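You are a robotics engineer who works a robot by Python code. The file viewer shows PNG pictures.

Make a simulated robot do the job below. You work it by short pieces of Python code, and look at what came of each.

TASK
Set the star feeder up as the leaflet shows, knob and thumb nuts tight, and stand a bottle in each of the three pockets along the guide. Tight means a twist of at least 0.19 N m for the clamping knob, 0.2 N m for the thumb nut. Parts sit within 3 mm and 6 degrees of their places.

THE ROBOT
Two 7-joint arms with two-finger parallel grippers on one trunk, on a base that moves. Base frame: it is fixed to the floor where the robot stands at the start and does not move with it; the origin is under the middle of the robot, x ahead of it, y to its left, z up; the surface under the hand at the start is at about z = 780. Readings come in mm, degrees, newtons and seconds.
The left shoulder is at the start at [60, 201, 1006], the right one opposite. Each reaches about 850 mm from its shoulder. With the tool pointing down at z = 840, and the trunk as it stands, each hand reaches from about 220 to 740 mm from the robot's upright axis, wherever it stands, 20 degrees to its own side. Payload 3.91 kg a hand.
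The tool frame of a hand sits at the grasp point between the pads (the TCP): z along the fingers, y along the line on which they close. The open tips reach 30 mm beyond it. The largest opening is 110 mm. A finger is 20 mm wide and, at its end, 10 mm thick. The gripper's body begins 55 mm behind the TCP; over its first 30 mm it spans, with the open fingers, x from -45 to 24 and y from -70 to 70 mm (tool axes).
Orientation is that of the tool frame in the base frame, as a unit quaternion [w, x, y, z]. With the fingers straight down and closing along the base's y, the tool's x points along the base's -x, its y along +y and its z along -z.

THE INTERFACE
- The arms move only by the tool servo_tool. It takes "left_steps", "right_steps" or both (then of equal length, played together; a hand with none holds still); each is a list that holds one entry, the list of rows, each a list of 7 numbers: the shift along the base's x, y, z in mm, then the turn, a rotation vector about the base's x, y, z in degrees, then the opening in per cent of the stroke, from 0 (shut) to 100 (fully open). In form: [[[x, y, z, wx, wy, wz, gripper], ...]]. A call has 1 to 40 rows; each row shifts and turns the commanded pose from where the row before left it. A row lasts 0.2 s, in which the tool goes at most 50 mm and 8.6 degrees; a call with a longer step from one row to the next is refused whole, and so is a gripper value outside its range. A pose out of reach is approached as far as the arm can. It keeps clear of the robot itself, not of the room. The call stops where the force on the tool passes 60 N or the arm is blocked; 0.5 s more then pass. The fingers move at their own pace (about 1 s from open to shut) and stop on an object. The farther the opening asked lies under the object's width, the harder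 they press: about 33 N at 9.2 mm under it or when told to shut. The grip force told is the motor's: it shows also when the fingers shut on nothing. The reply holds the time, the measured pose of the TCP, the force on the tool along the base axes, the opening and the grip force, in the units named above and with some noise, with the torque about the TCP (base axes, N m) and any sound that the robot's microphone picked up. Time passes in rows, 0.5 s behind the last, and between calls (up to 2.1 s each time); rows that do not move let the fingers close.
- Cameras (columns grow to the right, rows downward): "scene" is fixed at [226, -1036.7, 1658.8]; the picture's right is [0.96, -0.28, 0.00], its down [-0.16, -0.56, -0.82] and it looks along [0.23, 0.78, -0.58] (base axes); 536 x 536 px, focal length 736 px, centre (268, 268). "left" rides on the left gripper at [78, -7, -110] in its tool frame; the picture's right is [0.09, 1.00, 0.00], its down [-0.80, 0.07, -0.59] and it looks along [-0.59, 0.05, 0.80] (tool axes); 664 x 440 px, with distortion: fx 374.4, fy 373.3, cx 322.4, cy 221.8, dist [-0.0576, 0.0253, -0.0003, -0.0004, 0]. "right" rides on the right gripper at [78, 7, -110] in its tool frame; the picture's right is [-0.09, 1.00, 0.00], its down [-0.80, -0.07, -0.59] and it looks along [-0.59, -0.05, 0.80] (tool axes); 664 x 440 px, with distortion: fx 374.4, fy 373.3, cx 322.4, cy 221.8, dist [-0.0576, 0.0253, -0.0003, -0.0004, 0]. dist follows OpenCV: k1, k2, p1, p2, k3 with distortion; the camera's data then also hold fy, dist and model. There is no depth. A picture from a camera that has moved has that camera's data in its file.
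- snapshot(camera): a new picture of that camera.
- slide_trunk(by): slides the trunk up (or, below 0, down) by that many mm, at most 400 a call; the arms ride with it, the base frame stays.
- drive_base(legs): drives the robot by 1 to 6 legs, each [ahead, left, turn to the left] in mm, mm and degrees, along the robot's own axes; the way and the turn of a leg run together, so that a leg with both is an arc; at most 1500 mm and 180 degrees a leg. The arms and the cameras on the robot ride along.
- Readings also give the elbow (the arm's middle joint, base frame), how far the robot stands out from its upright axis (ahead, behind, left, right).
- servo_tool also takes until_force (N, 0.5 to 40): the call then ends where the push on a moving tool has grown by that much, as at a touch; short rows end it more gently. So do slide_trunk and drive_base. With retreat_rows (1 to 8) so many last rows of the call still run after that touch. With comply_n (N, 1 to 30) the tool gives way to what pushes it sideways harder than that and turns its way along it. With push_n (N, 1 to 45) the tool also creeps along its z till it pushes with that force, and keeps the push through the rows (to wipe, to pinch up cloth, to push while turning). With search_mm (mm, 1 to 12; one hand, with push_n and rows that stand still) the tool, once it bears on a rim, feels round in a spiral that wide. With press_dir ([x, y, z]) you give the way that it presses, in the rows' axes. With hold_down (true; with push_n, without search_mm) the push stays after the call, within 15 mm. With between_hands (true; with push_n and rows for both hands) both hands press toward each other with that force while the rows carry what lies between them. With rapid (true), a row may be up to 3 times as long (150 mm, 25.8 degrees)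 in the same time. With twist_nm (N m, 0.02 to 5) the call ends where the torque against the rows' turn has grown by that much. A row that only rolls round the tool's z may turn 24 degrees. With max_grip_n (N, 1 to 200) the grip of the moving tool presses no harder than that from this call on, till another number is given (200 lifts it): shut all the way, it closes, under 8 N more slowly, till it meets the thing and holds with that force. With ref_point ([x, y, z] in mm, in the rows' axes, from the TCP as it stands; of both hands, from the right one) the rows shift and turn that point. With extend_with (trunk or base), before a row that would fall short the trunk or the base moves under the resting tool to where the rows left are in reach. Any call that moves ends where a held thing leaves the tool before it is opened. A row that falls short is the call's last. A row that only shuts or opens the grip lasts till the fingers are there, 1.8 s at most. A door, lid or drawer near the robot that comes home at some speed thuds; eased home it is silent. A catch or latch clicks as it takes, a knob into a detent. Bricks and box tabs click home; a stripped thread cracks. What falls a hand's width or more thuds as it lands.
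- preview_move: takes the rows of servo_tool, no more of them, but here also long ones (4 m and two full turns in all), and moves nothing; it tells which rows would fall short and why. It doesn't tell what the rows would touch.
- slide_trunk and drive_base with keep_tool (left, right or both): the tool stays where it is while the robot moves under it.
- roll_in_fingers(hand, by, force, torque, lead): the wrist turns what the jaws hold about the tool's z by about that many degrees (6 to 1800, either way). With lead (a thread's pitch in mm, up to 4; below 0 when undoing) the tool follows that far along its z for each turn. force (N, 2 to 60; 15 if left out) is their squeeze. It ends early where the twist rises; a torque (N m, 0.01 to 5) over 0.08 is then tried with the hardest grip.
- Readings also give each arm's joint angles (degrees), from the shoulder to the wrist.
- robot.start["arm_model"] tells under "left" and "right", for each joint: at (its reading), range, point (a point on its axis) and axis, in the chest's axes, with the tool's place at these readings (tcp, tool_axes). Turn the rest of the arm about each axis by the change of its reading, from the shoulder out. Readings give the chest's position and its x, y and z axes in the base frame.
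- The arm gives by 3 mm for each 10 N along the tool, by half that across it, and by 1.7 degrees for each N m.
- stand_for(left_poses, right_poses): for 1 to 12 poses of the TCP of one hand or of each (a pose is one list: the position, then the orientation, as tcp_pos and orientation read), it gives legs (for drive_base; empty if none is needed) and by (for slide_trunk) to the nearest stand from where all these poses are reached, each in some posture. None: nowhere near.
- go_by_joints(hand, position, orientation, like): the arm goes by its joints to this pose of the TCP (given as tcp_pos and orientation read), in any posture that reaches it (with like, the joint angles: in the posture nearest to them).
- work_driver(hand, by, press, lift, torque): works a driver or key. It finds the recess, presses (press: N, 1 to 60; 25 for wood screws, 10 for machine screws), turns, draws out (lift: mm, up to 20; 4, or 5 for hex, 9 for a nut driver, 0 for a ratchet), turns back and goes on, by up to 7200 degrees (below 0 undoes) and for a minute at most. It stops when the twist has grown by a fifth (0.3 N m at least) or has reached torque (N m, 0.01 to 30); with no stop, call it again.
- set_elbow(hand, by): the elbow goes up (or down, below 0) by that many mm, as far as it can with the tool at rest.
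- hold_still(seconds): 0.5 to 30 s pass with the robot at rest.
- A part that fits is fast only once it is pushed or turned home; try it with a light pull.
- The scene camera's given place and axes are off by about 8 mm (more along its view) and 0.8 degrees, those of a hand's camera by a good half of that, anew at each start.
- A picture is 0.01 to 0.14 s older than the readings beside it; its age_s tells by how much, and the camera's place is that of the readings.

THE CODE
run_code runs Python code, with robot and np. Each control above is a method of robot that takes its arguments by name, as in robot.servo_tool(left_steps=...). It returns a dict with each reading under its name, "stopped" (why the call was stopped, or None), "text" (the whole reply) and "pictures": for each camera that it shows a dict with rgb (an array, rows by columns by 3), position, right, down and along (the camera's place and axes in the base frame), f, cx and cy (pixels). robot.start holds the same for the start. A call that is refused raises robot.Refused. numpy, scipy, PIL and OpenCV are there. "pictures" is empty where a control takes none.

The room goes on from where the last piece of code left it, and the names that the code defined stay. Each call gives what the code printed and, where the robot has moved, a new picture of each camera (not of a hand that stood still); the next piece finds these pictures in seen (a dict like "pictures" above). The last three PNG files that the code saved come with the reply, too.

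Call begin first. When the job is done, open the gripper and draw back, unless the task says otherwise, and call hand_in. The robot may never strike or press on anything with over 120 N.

Request:
begin()

```text
The code runs in /workdir/runs/start0.
time: 0.0
left_tcp_pos: [353.0, 271.0, 1118.5]
left_orientation: [0.0, -0.001, 1.0, 0.0]
left_contact_force: [-0.5, 0.5, 0.0]
left_ft_torque: [0.0, 0.0, 0.01]
left_finger_gap: 109.9
left_grip_force: 0.1
left_joint angles: [-1.4, -2.7, 6.8, 95.4, -19.5, 90.2, 8.6]
left_elbow: [46.1, 317.6, 1322.0]
right_tcp_pos: [369.9, -73.9, 1097.9]
right_orientation: [-0.001, 0.0, 1.0, -0.001]
right_contact_force: [0.9, 0.9, 0.5]
right_ft_torque: [0.0, 0.02, 0.01]
right_finger_gap: 109.8
right_grip_force: 0.1
right_joint angles: [-38.4, 14.0, -3.4, 93.1, -15.5, 84.9, 38.1]
right_elbow: [122.9, -265.0, 1331.5]
trunk travel left (down, up): [-450.0, 140.0]
robot x, y, heading: [-3.9, -0.8, 0.0]
stands out: [422.0, 287.0, 384.0, 338.0]
chest position: [0.3, -0.6, 1005.9]
chest axes: [[1.0, 0.0, -0.0011], [0.0, 1.0, -0.0004], [0.0011, 0.0004, 1.0]]
at 0 s; pictures: scene, right, left
```

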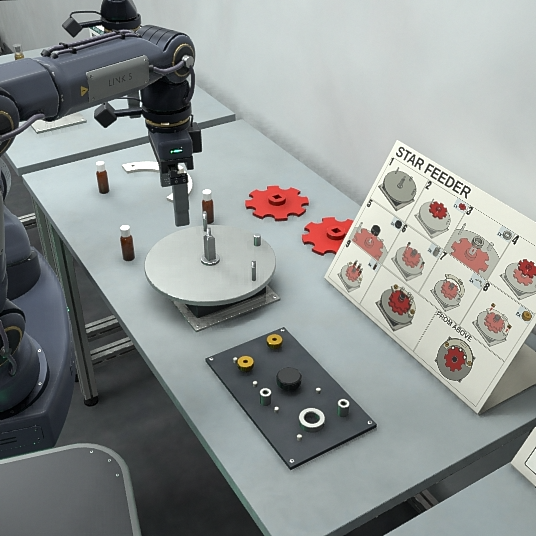

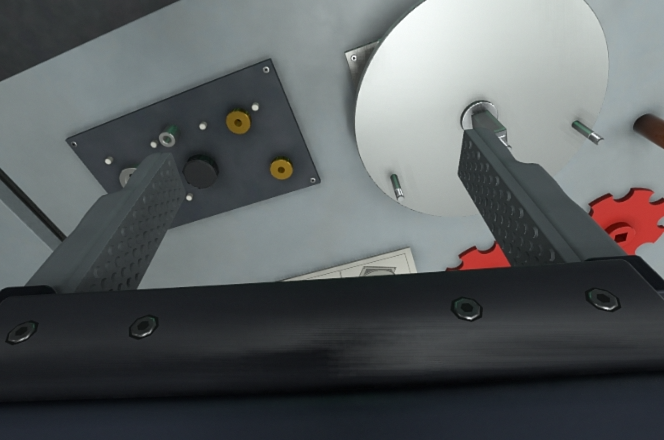

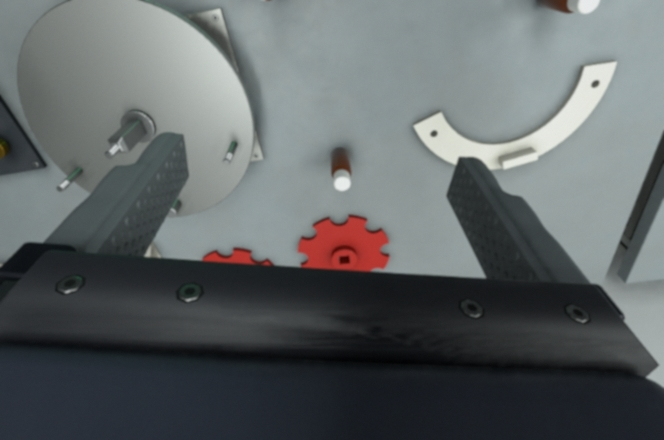

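```python
import numpy as np, cv2
from PIL import Image
print(robot.start.keys())
print(robot.start['arm_model'])
p=robot.start['pictures']
for k,v in p.items(): print(k,{a:b for a,b in v.items() if a!='rgb'})
im=Image.fromarray(p['scene']['rgb'])
im.crop((310,130,536,420)).resize((1130,1450),Image.LANCZOS).save('a.png')
im.resize((1340,1340),Image.LANCZOS).save('b.png')
```

```text
dict_keys(['stopped', 'text', 'time', 'left_tcp_pos', 'left_orientation', 'left_contact_force', 'left_ft_torque', 'left_finger_gap', 'left_grip_force', 'left_joint angles', 'left_elbow', 'right_tcp_pos', 'right_orientation', 'right_contact_force', 'right_ft_torque', 'right_finger_gap', 'right_grip_force', 'right_joint angles', 'right_elbow', 'trunk travel left (down, up)', 'robot x, y, heading', 'stands out', 'chest position', 'chest axes', 'pictures', 'arm_model'])
{'left': {'at': [-1.41, -2.68, 6.81, 95.38, -19.52, 90.24, 8.62], 'range': [[-129.0, 129.0], [-84.0, 118.0], [-147.0, 147.0], [2.0, 152.0], [-164.0, 164.0], [-115.0, 115.0], [-172.0, 172.0]], 'point': [[59.0, 145.9, -150.8], [58.8, 201.0, 0.4], [54.0, 235.8, 95.5], [42.7, 317.0, 317.4], [141.4, 302.0, 318.0], [351.1, 270.2, 319.1], [351.2, 270.2, 249.1]], 'axis': [[-0.0011, 0.3425, 0.9395], [0.025, 0.9392, -0.3424], [0.0478, -0.3432, -0.9381], [0.1432, 0.9318, -0.3336], [-0.9887, 0.15, -0.0054], [0.15, 0.9887, 0.0006], [-0.0012, -0.0004, 1.0]], 'slides': [False, False, False, False, False, False, False], 'tcp': [351.4, 270.3, 114.1], 'tool_axes': [[-1.0, 0.0, -0.0012], [0.0, 1.0, 0.0004], [0.0012, 0.0004, -1.0]]}, 'right': {'at': [-38.44, 14.0, -3.35, 93.13, -15.54, 84.92, 38.14], 'range': [[-129.0, 129.0], [-84.0, 118.0], [-147.0, 147.0], [2.0, 152.0], [-164.0, 164.0], [-115.0, 115.0], [-172.0, 172.0]], 'point': [[59.0, -146.6,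 -151.0], [58.8, -201.8, 0.2], [77.9, -221.3, 97.9], [122.5, -266.7, 325.8], [200.7, -205.3, 317.0], [367.0, -74.8, 298.5], [367.1, -74.7, 228.5]], 'axis': [[0.0011, 0.3433, -0.9392], [-0.6221, 0.7356, 0.2682], [0.1883, -0.1919, 0.9632], [-0.5766, 0.7724, 0.2666], [0.7836, 0.6151, -0.0875], [-0.6175, 0.7866, -0.0003], [0.0011, 0.0004, -1.0]], 'slides': [False, False, False, False, False, False, False], 'tcp': [367.2, -74.7, 93.5], 'tool_axes': [[-1.0, 0.0001, -0.0011], [0.0001, 1.0, 0.0004], [0.0011, 0.0004, -1.0]]}}
scene {'position': array([  226. , -1036.7,  1658.8]), 'right': array([ 0.9589, -0.2837,  0.    ]), 'down': array([-0.1643, -0.5555, -0.8151]), 'along': array([ 0.2313,  0.7817, -0.5793]), 'f': 736.3, 'cx': 268.0, 'cy': 268.0, 'age_s': 0.115}
right {'position': array([ 292.8,  -65.1, 1210.5]), 'right': array([8.830e-02, 9.961e-01, 2.000e-04]), 'down': array([ 0.8017, -0.0711,  0.5935]), 'along': array([ 0.5911, -0.0523, -0.8049]), 'f': 374.4, 'cx': 322.4, 'cy': 221.8, 'fy': 373.3, 'dist': array([-0.0576,  0.0253, -0.0003, -0.0004,  0.    ]), 'model': 'radial', 'age_s': 0.031}
left {'position': array([ 274.8,  264.4, 1229.3]), 'right': array([-8.790e-02,  9.961e-01,  1.000e-04]), 'down': array([0.8021, 0.0707, 0.593 ]), 'along': array([ 0.5907,  0.0523, -0.8053]), 'f': 374.4, 'cx': 322.4, 'cy': 221.8, 'fy': 373.3, 'dist': array([-0.0576,  0.0253, -0.0003, -0.0004,  0.    ]), 'model': 'radial', 'age_s': 0.029}
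at 0 s; pictures: a.png, b.png
```

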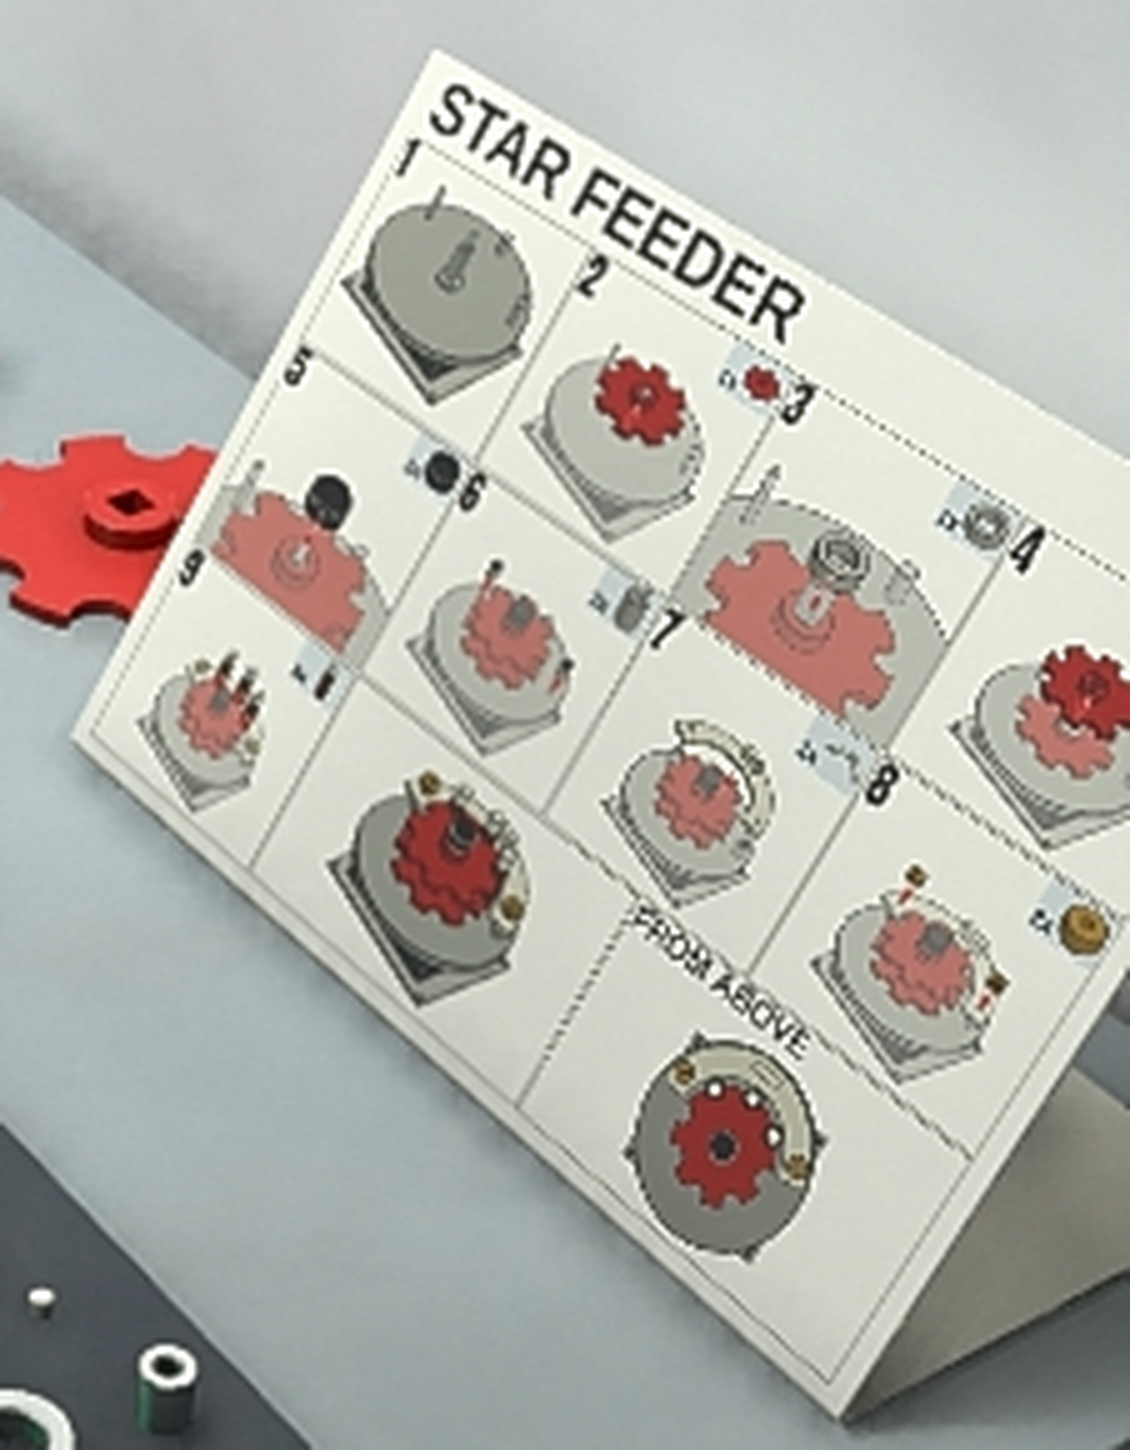

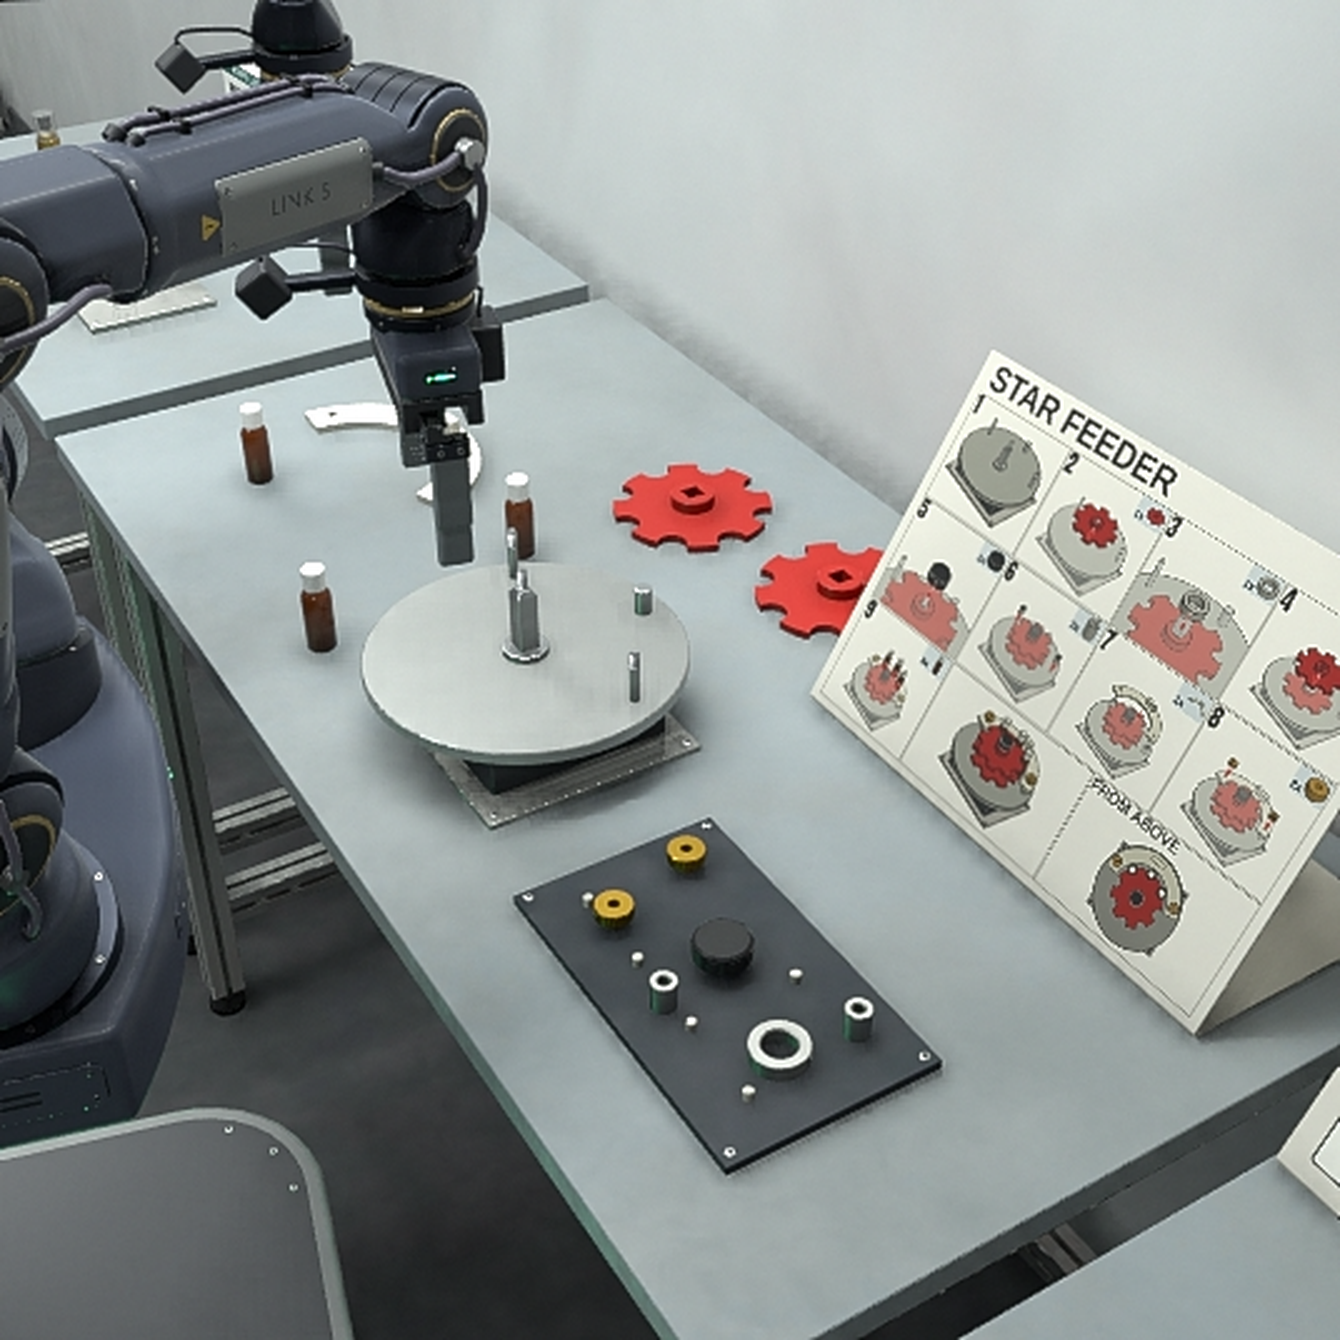

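```python
from scipy.spatial.transform import Rotation as Rot
np.set_printoptions(precision=2,suppress=True)
def ray(c,u,v):
    if 'dist' in c:
        K=np.array([[c['f'],0,c['cx']],[0,c['fy'],c['cy']],[0,0,1]])
        x,y=cv2.undistortPoints(np.array([[[u,v]]],float),K,np.array(c['dist']))[0,0]
    else:
        x=(u-c['cx'])/c['f'];y=(v-c['cy'])/c['f']
    d=np.array(c['along'])+x*np.array(c['right'])+y*np.array(c['down'])
    return np.array(c['position']),d/np.linalg.norm(d)
def onz(c,u,v,z):
    o,d=ray(c,u,v); return o+d*(z-o[2])/d[2]
def proj(c,P):
    P=np.atleast_2d(np.array(P,float))-c['position']
    X=np.stack([P@c['right'],P@c['down'],P@c['along']],1)
    x=X[:,0]/X[:,2];y=X[:,1]/X[:,2]
    if 'dist' in c:
        k1,k2,p1,p2,k3=c['dist'];r2=x*x+y*y;k=1+k1*r2+k2*r2**2+k3*r2**3
        x,y=x*k+2*p1*x*y+p2*(r2+2*x*x), y*k+p1*(r2+2*y*y)+2*p2*x*y
        return np.stack([c['cx']+c['f']*x,c['cy']+c['fy']*y],1)
    return np.stack([c['cx']+c['f']*x,c['cy']+c['f']*y],1)
def tri(obs):
    A=np.zeros((3,3));b=np.zeros(3);rs=[]
    for c,u,v in obs:
        o,d=ray(c,u,v);M=np.eye(3)-np.outer(d,d);A+=M;b+=M@o;rs.append((o,M))
    P=np.linalg.solve(A,b)
    return P,[round(float(np.linalg.norm(M@(P-o))),2) for o,M in rs]
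S0=robot.start['pictures']
sc=S0['scene']
for n,(u,v,z) in dict(leafL=(324,277,780),leafR=(479,413,780),star1=(277,202,785),star2=(335,236,785),b1=(104,190,780),b2=(129,257,780),b3=(208,220,780),trayA=(206,360,785),trayB=(284,328,785),trayC=(376,425,785),trayD=(291,467,785),knob=(289,375,805),ring=(312,418,795)).items():
    print(n,onz(sc,u,v,z))
print(tri([(sc,210,260),(S0['right'],479,117),(S0['left'],139,124)]))
print(tri([(sc,277,198),(S0['left'],344,259)]))
print(tri([(sc,207,192),(S0['left'],342,183)]))
print(tri([(sc,274,340),(S0['right'],281,169)]))
print(tri([(sc,289,375),(S0['right'],200,173)]))
```

```text
leafL [676.72  86.79 780.  ]
leafR [ 788.73 -334.67  780.  ]
star1 [670.89 392.53 785.  ]
star2 [749.27 216.51 785.  ]
b1 [288.62 574.42 780.  ]
b2 [307.71 270.45 780.  ]
b3 [499.7 368.  780. ]
trayA [392.8 -92.3 785. ]
trayB [549.08 -48.49 785.  ]
trayC [ 616.91 -315.43  785.  ]
trayD [ 462.97 -356.21  785.  ]
knob [ 513.28 -188.86  805.  ]
ring [ 521.67 -281.58  795.  ]
(array([439.79,  83.23, 861.28]), [8.7, 7.98, 5.2])
(array([645.51, 329.97, 826.72]), [8.78, 8.78])
(array([482.6 , 304.28, 884.88]), [7.07, 7.07])
(array([ 499.58, -129.87,  831.01]), [6.36, 6.36])
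(array([ 495.2 , -223.02,  835.38]), [7.55, 7.55])
at 0 s; pictures: none, as the robot has not moved
```

```python
LAST=dict(robot.start)
def upd(r):
    global LAST
    for k,v in r.items():
        if k!='pictures': LAST[k]=v
    return r
def q2R(q): return Rot.from_quat([q[1],q[2],q[3],q[0]])
def R2q(R): 
    x,y,z,w=R.as_quat(); return [w,x,y,z]
def pose(h): return np.array(LAST[h+'_tcp_pos'],float), q2R(LAST[h+'_orientation'])
DOWN=q2R([0,0,1,0])
def ori(yaw=0,tilt=0,roll=0):
    # yaw about base z; tilt: fingers lean forward (away from camera side)
    return Rot.from_euler('z',yaw,degrees=True)*Rot.from_euler('y',-tilt,degrees=True)*Rot.from_euler('x',roll,degrees=True)*DOWN
GR={'left':100.,'right':100.}
def st(h,r=None):
    r=r or LAST
    p,R=pose(h); e=(R*DOWN.inv()).as_euler('ZYX',degrees=True)
    print(h,'t',r['time'],'p',p,'yaw/-tilt/roll',e,'F',r[h+'_contact_force'],'T',r[h+'_ft_torque'],'gap',r[h+'_finger_gap'],'gf',r[h+'_grip_force'],'stop',r['stopped'])
def servo(h,rows,**kw):
    rows=[[float(x) for x in r] for r in rows]
    r=upd(robot.servo_tool(**{h+'_steps':[rows]},**kw)); GR[h]=rows[-1][6]
    return r
def rows_to(h,p=None,R=None,g=None,step=35,astep=7,p0=None,R0=None):
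    a,B=pose(h)
    if p0 is not None: a=np.array(p0,float)
    if R0 is not None: B=R0
    d=np.zeros(3) if p is None else np.array(p,float)-a
    w=np.zeros(3) if R is None else (R*B.inv()).as_rotvec(degrees=True)
    n=int(max(1,np.ceil(np.linalg.norm(d)/step),np.ceil(np.linalg.norm(w)/astep)))
    g=GR[h] if g is None else g
    return [list(d/n)+list(w/n)+[g] for i in range(n)]
def go(h,p=None,R=None,g=None,step=35,astep=7,quiet=False,**kw):
    rows=rows_to(h,p,R,g,step,astep)
    for i in range(0,len(rows),40):
        r=servo(h,rows[i:i+40],**kw)
        if r['stopped']: break
    if not quiet: st(h)
    return r
def snap(cam):
    r=robot.snapshot(camera=cam); return r['pictures'][cam]
def save(c,name,box=None,s=2):
    im=Image.fromarray(c['rgb'] if isinstance(c,dict) else c)
    if box: im=im.crop(box)
    im.resize((int(im.width*s),int(im.height*s)),Image.LANCZOS).save(name)
r=go('right',[480,-170,1100],ori(15,35))
print(r['text'])
V={}
V['leaf0']=snap('right'); save(V['leaf0'],'a.png')
```

```text
right t 2.5 p [ 479.9 -169.7 1100.5] yaw/-tilt/roll [ 14.92 -35.23   0.08] F [-0.4, -0.2, -0.8] T [0.0, 0.02, 0.01] gap 109.8 gf 0.0 stop None
time: 2.5
left_tcp_pos: [353.0, 270.5, 1118.9]
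left_orientation: [0.0, -0.001, 1.0, 0.0]
left_contact_force: [-0.1, 0.4, 0.8]
left_ft_torque: [-0.01, -0.02, -0.01]
left_finger_gap: 109.9
left_grip_force: 0.0
left_joint angles: [-1.4, -2.6, 6.8, 95.3, -19.5, 90.4, 8.6]
left_elbow: [46.1, 317.6, 1322.0]
right_tcp_pos: [479.9, -169.7, 1100.5]
right_orientation: [0.3, -0.124, 0.945, 0.04]
right_contact_force: [-0.4, -0.2, -0.8]
right_ft_torque: [0.0, 0.02, 0.01]
right_finger_gap: 109.8
right_grip_force: 0.0
right_joint angles: [-25.7, 3.3, -9.5, 103.7, -23.5, 44.4, 7.9]
right_elbow: [77.9, -309.9, 1324.5]
right joints allow a turn about the tool's z of: [160.0, -180.0]
trunk travel left (down, up): [-450.0, 140.0]
robot x, y, heading: [-3.9, -0.8, 0.0]
stands out: [520.0, 287.0, 383.0, 379.0]
chest position: [0.1, -0.9, 1005.9]
chest axes: [[1.0, 0.0, -0.001], [0.0, 1.0, -0.0001], [0.001, 0.0001, 1.0]]
at 2 s; pictures: scene, right, a.png
```

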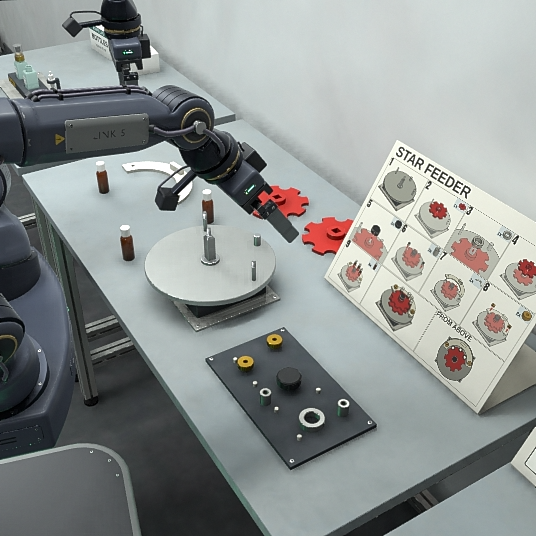

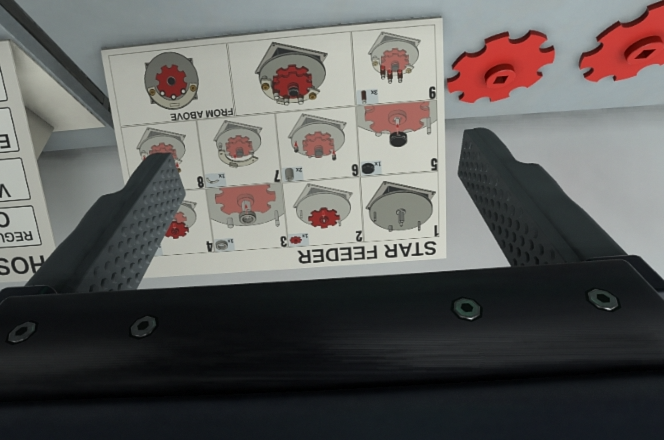

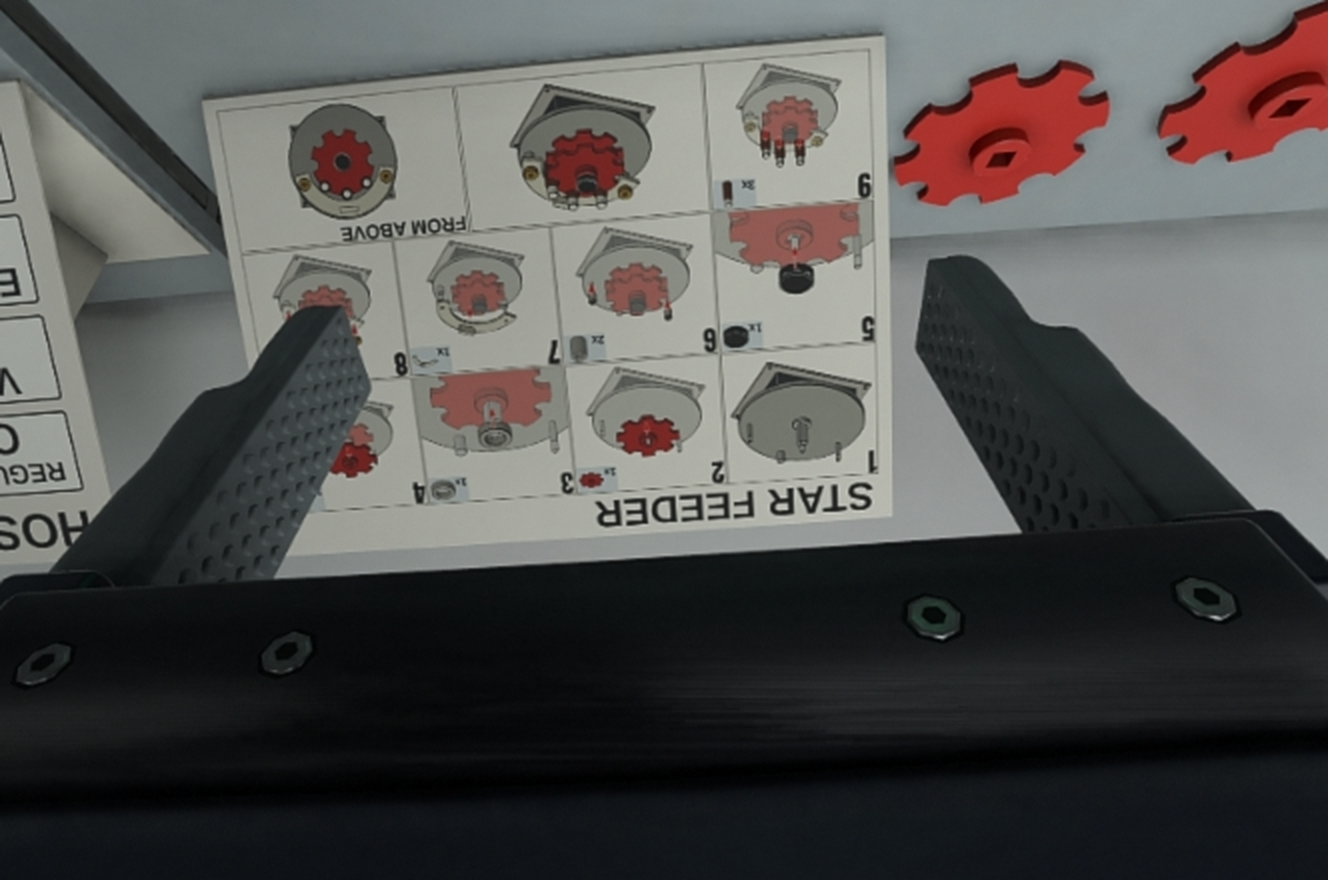

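```python
c=V['leaf0']
BL=onz(c,442,18,780);BR=onz(c,101,50,780);print(BL,BR)
print(tri([(sc,324,277),(c,442,18)]))
print(tri([(sc,479,413),(c,101,50)]))
print(tri([(sc,397,140),(c,446,258)]))
```

```text
[661.6   30.75 780.  ] [ 767.26 -382.18  780.  ]
(array([640.23,  12.74, 825.29]), [13.29, 13.29])
(array([ 754.73, -368.55,  808.92]), [13.73, 13.73])
(array([ 804.51,   73.72, 1056.13]), [14.41, 14.41])
at 2 s; pictures: none, as the robot has not moved
```

```python
CAMO={'right':np.array([78,7,-110.]),'left':np.array([78,-7,-110.])}
nh=np.array([0.969,0.248,0]);ux=np.array([-0.248,0.969,0])
nin=nh*0.857+np.array([0,0,-0.515]);up=nh*0.515+np.array([0,0,0.857])
C=np.array([789,-157,910.])
R=ori(14.4,38)
ims=[]
for i,(a,b) in enumerate([(100,50),(-100,50),(-100,-60),(100,-60)]):
    cam=C+ux*a+up*b-nin*240
    p=cam-R.apply(CAMO['right'])
    go('right',p,R)
    c=snap('right');V['leaf%d'%(i+1)]=c
    ims.append(c['rgb'][:290][::-1,::-1])
save(np.vstack(ims[:2]),'a.png',s=2);save(np.vstack(ims[2:]),'b.png',s=2)
```

```text
right t 4.5 p [ 716.5  -77.8 1037.5] yaw/-tilt/roll [ 14.38 -37.66   0.2 ] F [0.6, 0.1, 0.3] T [-0.01, -0.01, 0.03] gap 109.8 gf 0.1 stop None
right t 6.4 p [ 765.7 -275.4 1037.8] yaw/-tilt/roll [ 14.76 -38.14  -0.11] F [-0.5, 0.0, 0.0] T [0.01, -0.02, 0.06] gap 109.8 gf 0.1 stop None
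right t 7.6 p [ 708.1 -288.4  942.2] yaw/-tilt/roll [ 14.29 -38.09  -0.19] F [0.7, 0.0, 0.0] T [-0.01, 0.01, 0.0] gap 109.8 gf 0.0 stop None
right t 9.8 p [662.9 -90.9 945.4] yaw/-tilt/roll [ 14.2  -38.08  -0.28] F [0.3, 0.0, 0.5] T [0.0, -0.02, 0.0] gap 109.8 gf 0.0 stop None
at 10 s; pictures: scene, right, a.png, b.png
```

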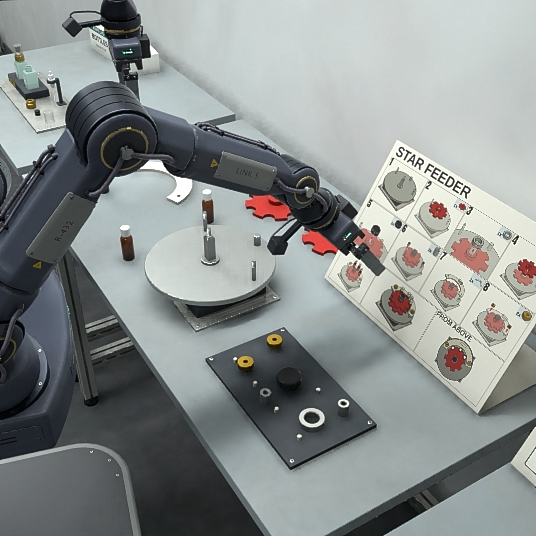

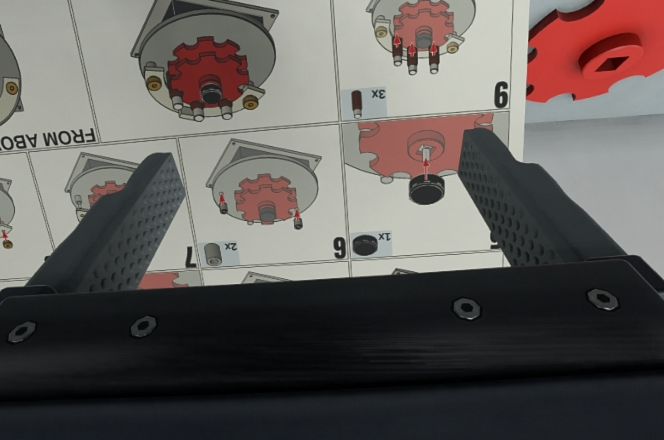

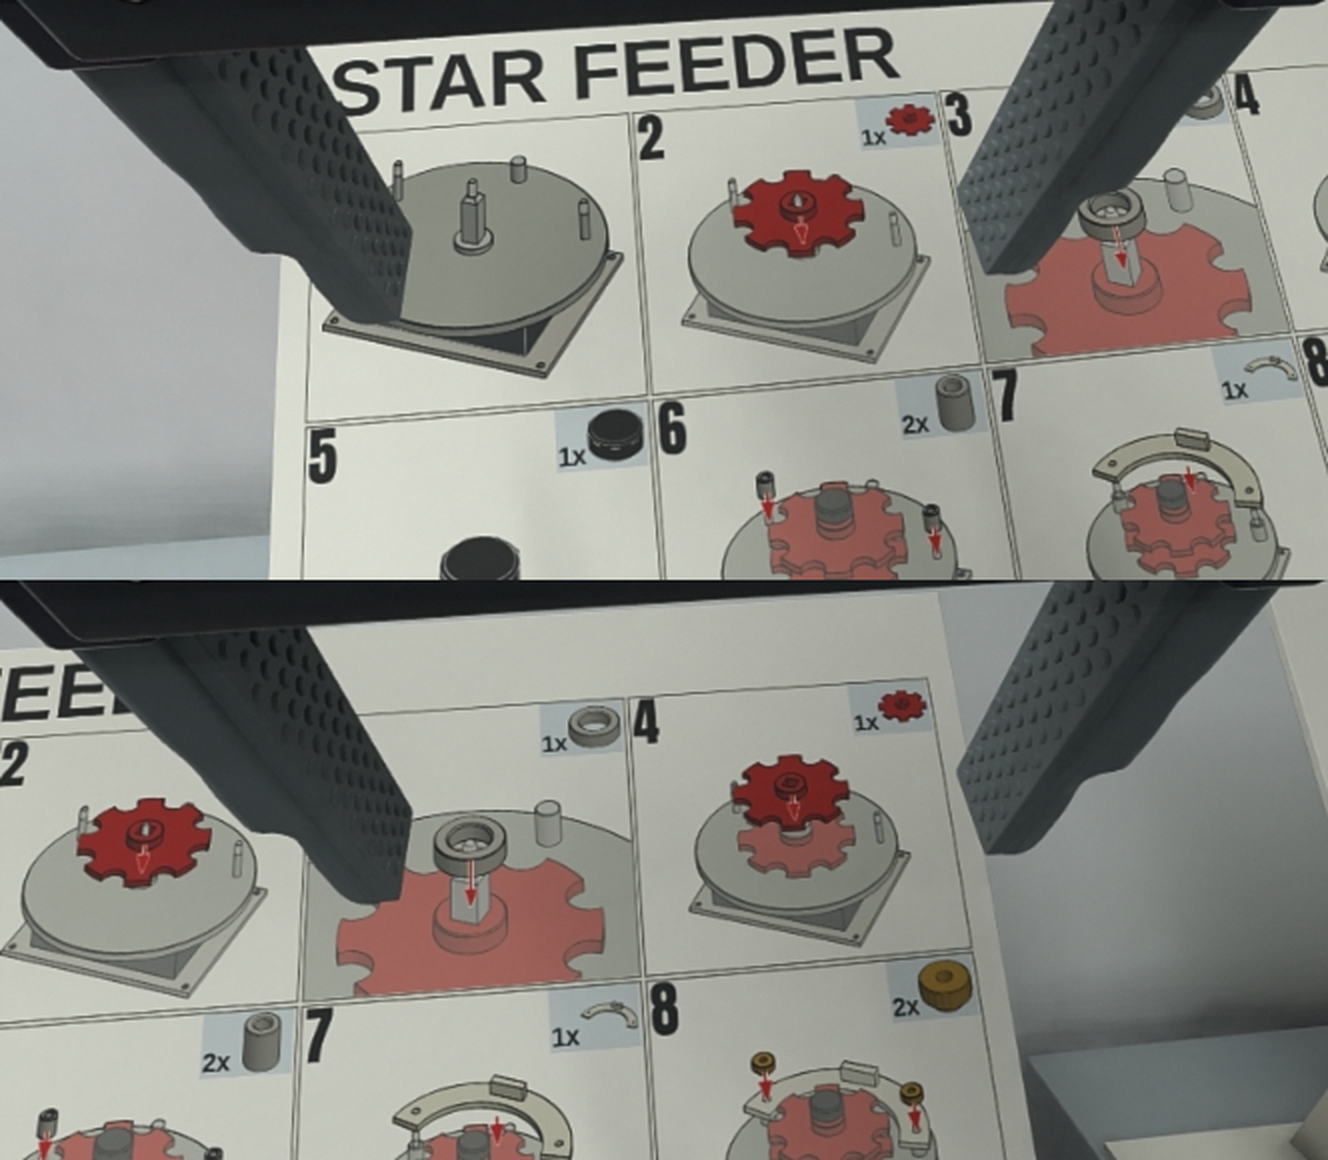

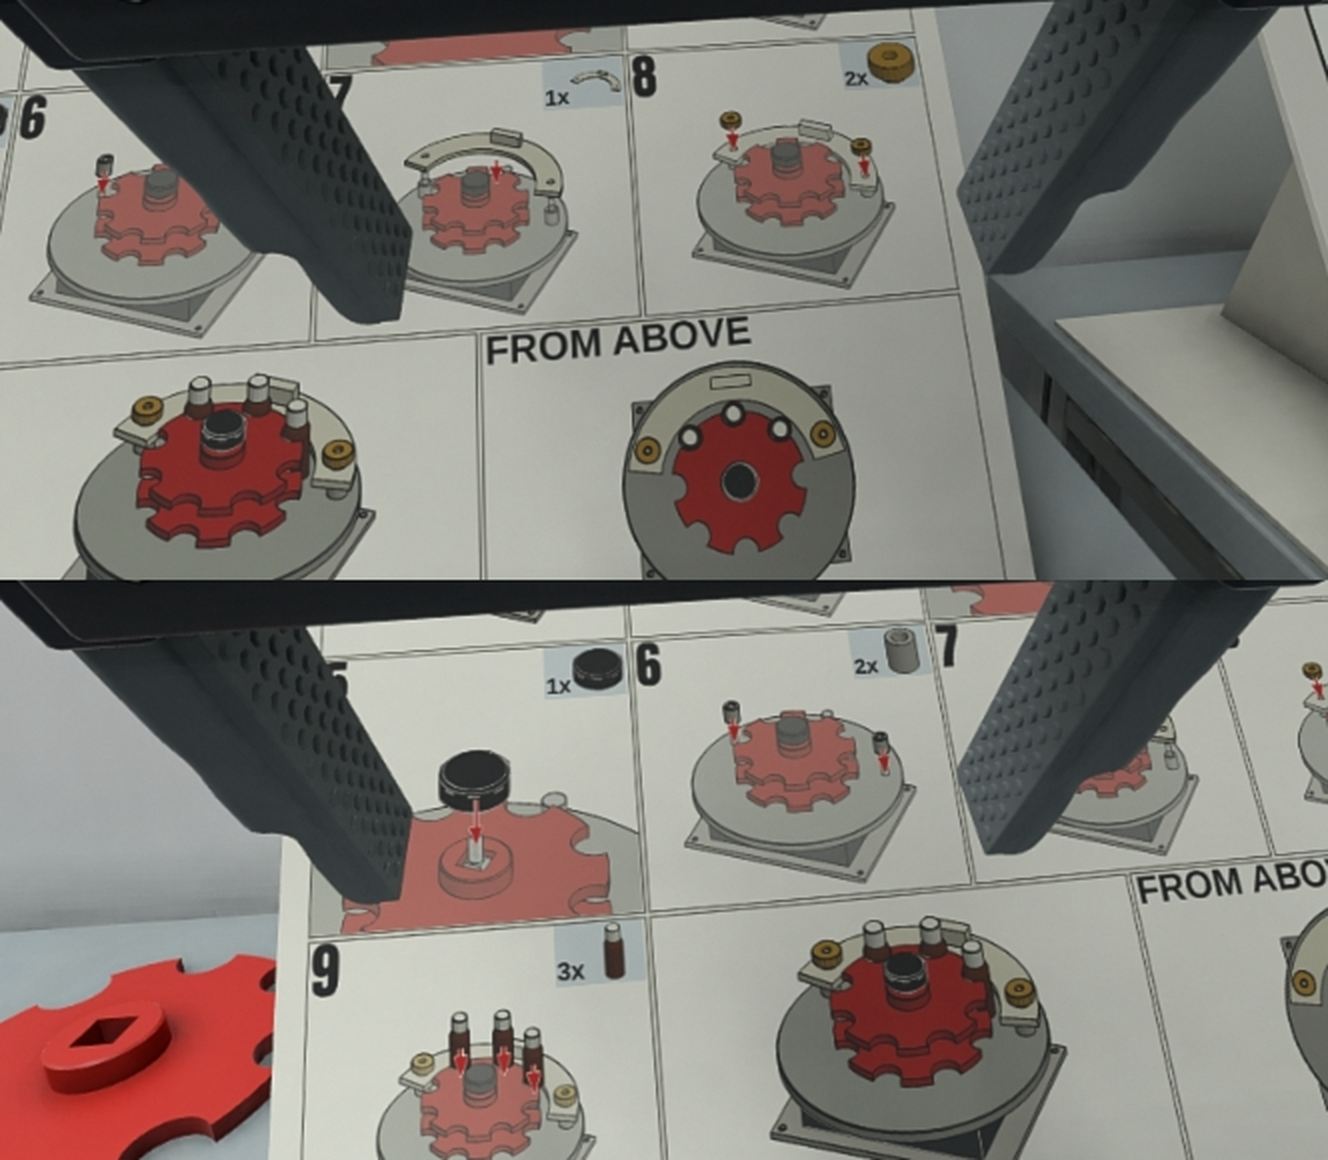

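```python
def shot(h,name=None):
    r=upd(robot.snapshot(camera=h)); c=r['pictures'][h]
    c['h']=h; c['tp'],c['tR']=pose(h)
    if name: V[name]=c
    return c
r=robot.snapshot(camera='right'); print(r.keys())
go('right',[560,-200,1010],ori(14.4,10))
go('left',[400,420,1100],ori(0,0))
go('right',[480,-225,930],ori(14.4,-10))
c=shot('right','tray0'); save(c,'a.png',(0,0,664,300))
print(c['position'],c['tp'],c['tp']+c['tR'].apply(CAMO['right']))
```

```text
dict_keys(['stopped', 'text', 'taken', 'pictures'])
right t 11.3 p [ 560.9 -201.9 1012.1] yaw/-tilt/roll [14.51 -9.87  0.25] F [0.2, -1.1, -0.3] T [0.0, 0.0, 0.01] gap 109.8 gf 0.1 stop None
left t 13.3 p [ 401.9  420.8 1103.8] yaw/-tilt/roll [0.11 0.   0.  ] F [0.6, -0.3, 0.4] T [-0.02, -0.02, 0.01] gap 109.9 gf 0.1 stop None
right t 14.6 p [ 479.4 -225.6  928.4] yaw/-tilt/roll [14.55 10.16  0.14] F [-0.1, 0.3, 0.1] T [0.01, 0.02, -0.03] gap 109.8 gf 0.0 stop None
[ 422.6 -233.1 1051.4] [ 479.4 -225.6  928.4] [ 422.18 -233.5  1050.45]
at 15 s; pictures: scene, right, left, a.png
```

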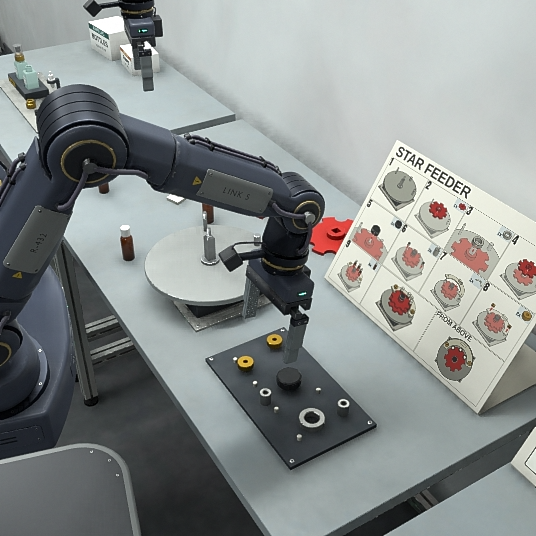

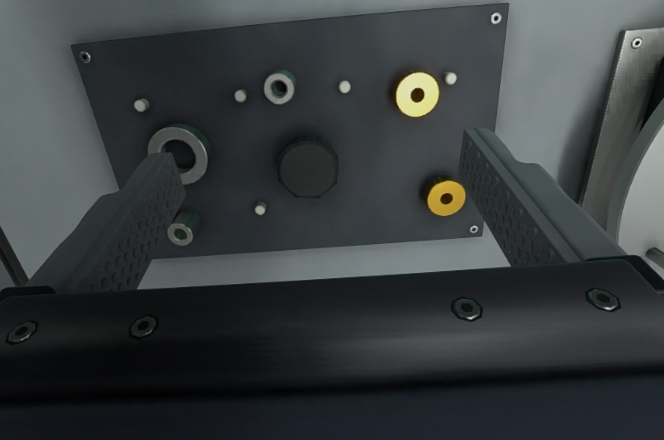

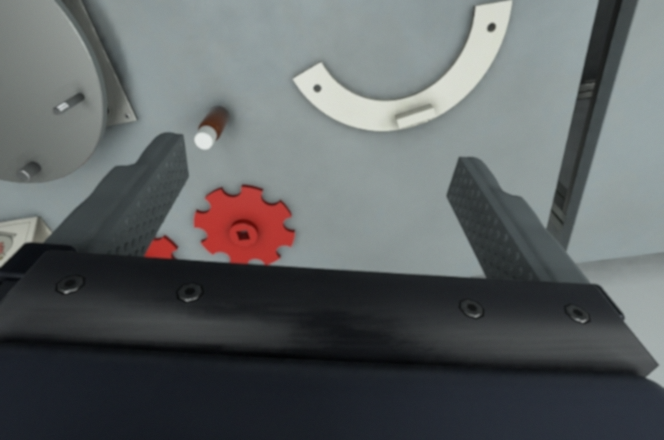

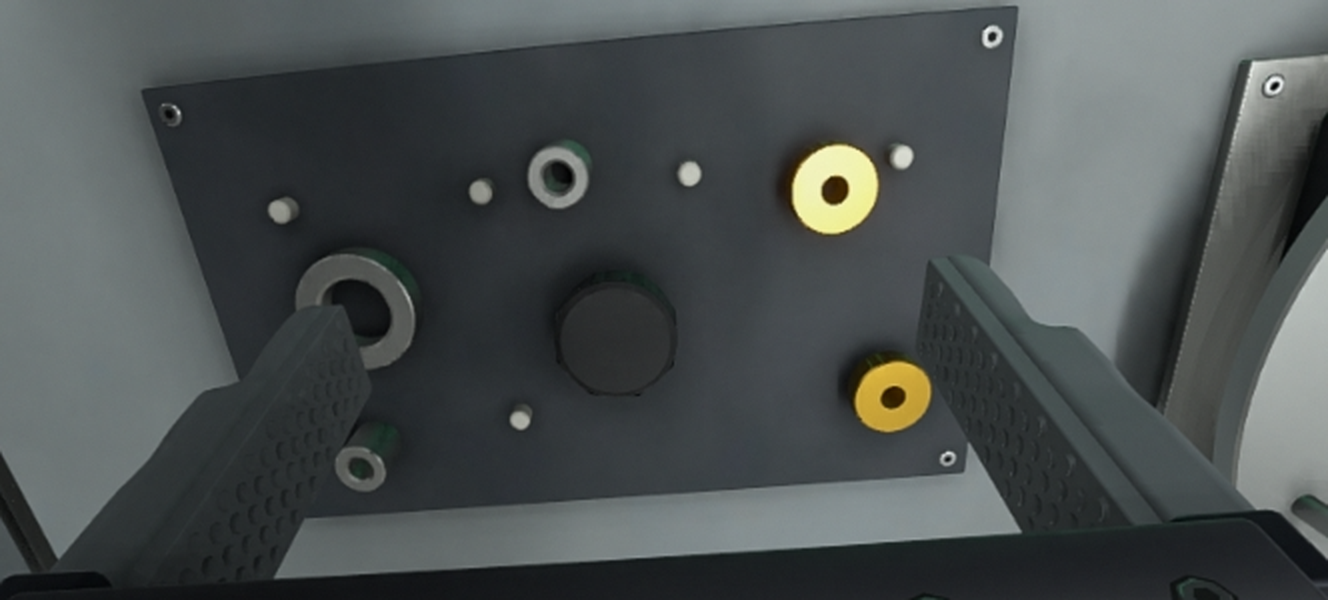

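```python
def shot(h,name=None):
    r=robot.snapshot(camera=h); c=r['pictures'][h]
    c['h']=h
    if name: V[name]=c
    return c
def look(h,T,yaw,tilt,dist,ang=17):
    R=ori(yaw,tilt); d=R.apply([-np.sin(np.radians(ang)),0,np.cos(np.radians(ang))])
    cam=np.array(T,float)-d*dist
    return cam-R.apply(CAMO[h]),R
T=[500,-220,790]
names=[]
for i,(yaw,tilt,dist) in enumerate([(14,15,300),(60,0,290),(100,5,290),(-30,0,290),(-75,5,290),(14,-20,330)]):
    p,R=look('right',T,yaw,tilt,dist)
    go('right',p,R,astep=8)
    upd(robot.hold_still(seconds=0.5))
    shot('right','tray%d'%(i+1))
save(np.vstack([np.hstack([V['tray%d'%i]['rgb'][:300] for i in (a,a+1)]) for a in (1,3,5)]),'a.png',s=1.25)
```

```text
right t 15.8 p [ 449.1 -238.6  956.7] yaw/-tilt/roll [ 13.92 -15.15  -0.11] F [0.0, -0.1, 0.0] T [0.01, 0.01, 0.0] gap 109.8 gf 0.1 stop None
right t 18.1 p [ 504.3 -228.4  957.6] yaw/-tilt/roll [59.74 -0.34  0.6 ] F [0.3, -0.3, 0.2] T [0.01, -0.01, 0.0] gap 109.8 gf 0.0 stop None
right t 20.2 p [ 510.  -241.8  956.2] yaw/-tilt/roll [100.3   -4.92   0.37] F [-0.5, 0.1, -1.2] T [0.0, -0.01, 0.01] gap 109.8 gf 0.0 stop None
right t 24.6 p [ 492.  -221.9  957.5] yaw/-tilt/roll [-30.16  -0.2   -0.3 ] F [-0.6, 0.1, 0.1] T [-0.04, 0.01, 0.03] gap 109.8 gf 0.1 stop None
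right t 26.8 p [ 487.3 -200.9  956.6] yaw/-tilt/roll [-75.11  -4.89  -0.15] F [-0.2, -0.1, 0.9] T [-0.03, 0.0, 0.01] gap 109.8 gf 0.0 stop None
right t 30.2 p [ 552.3 -214.   989.3] yaw/-tilt/roll [13.94 20.02  0.36] F [0.3, -0.2, -0.2] T [0.01, 0.03, 0.01] gap 109.8 gf 0.0 stop None
at 31 s; pictures: scene, right, a.png
```

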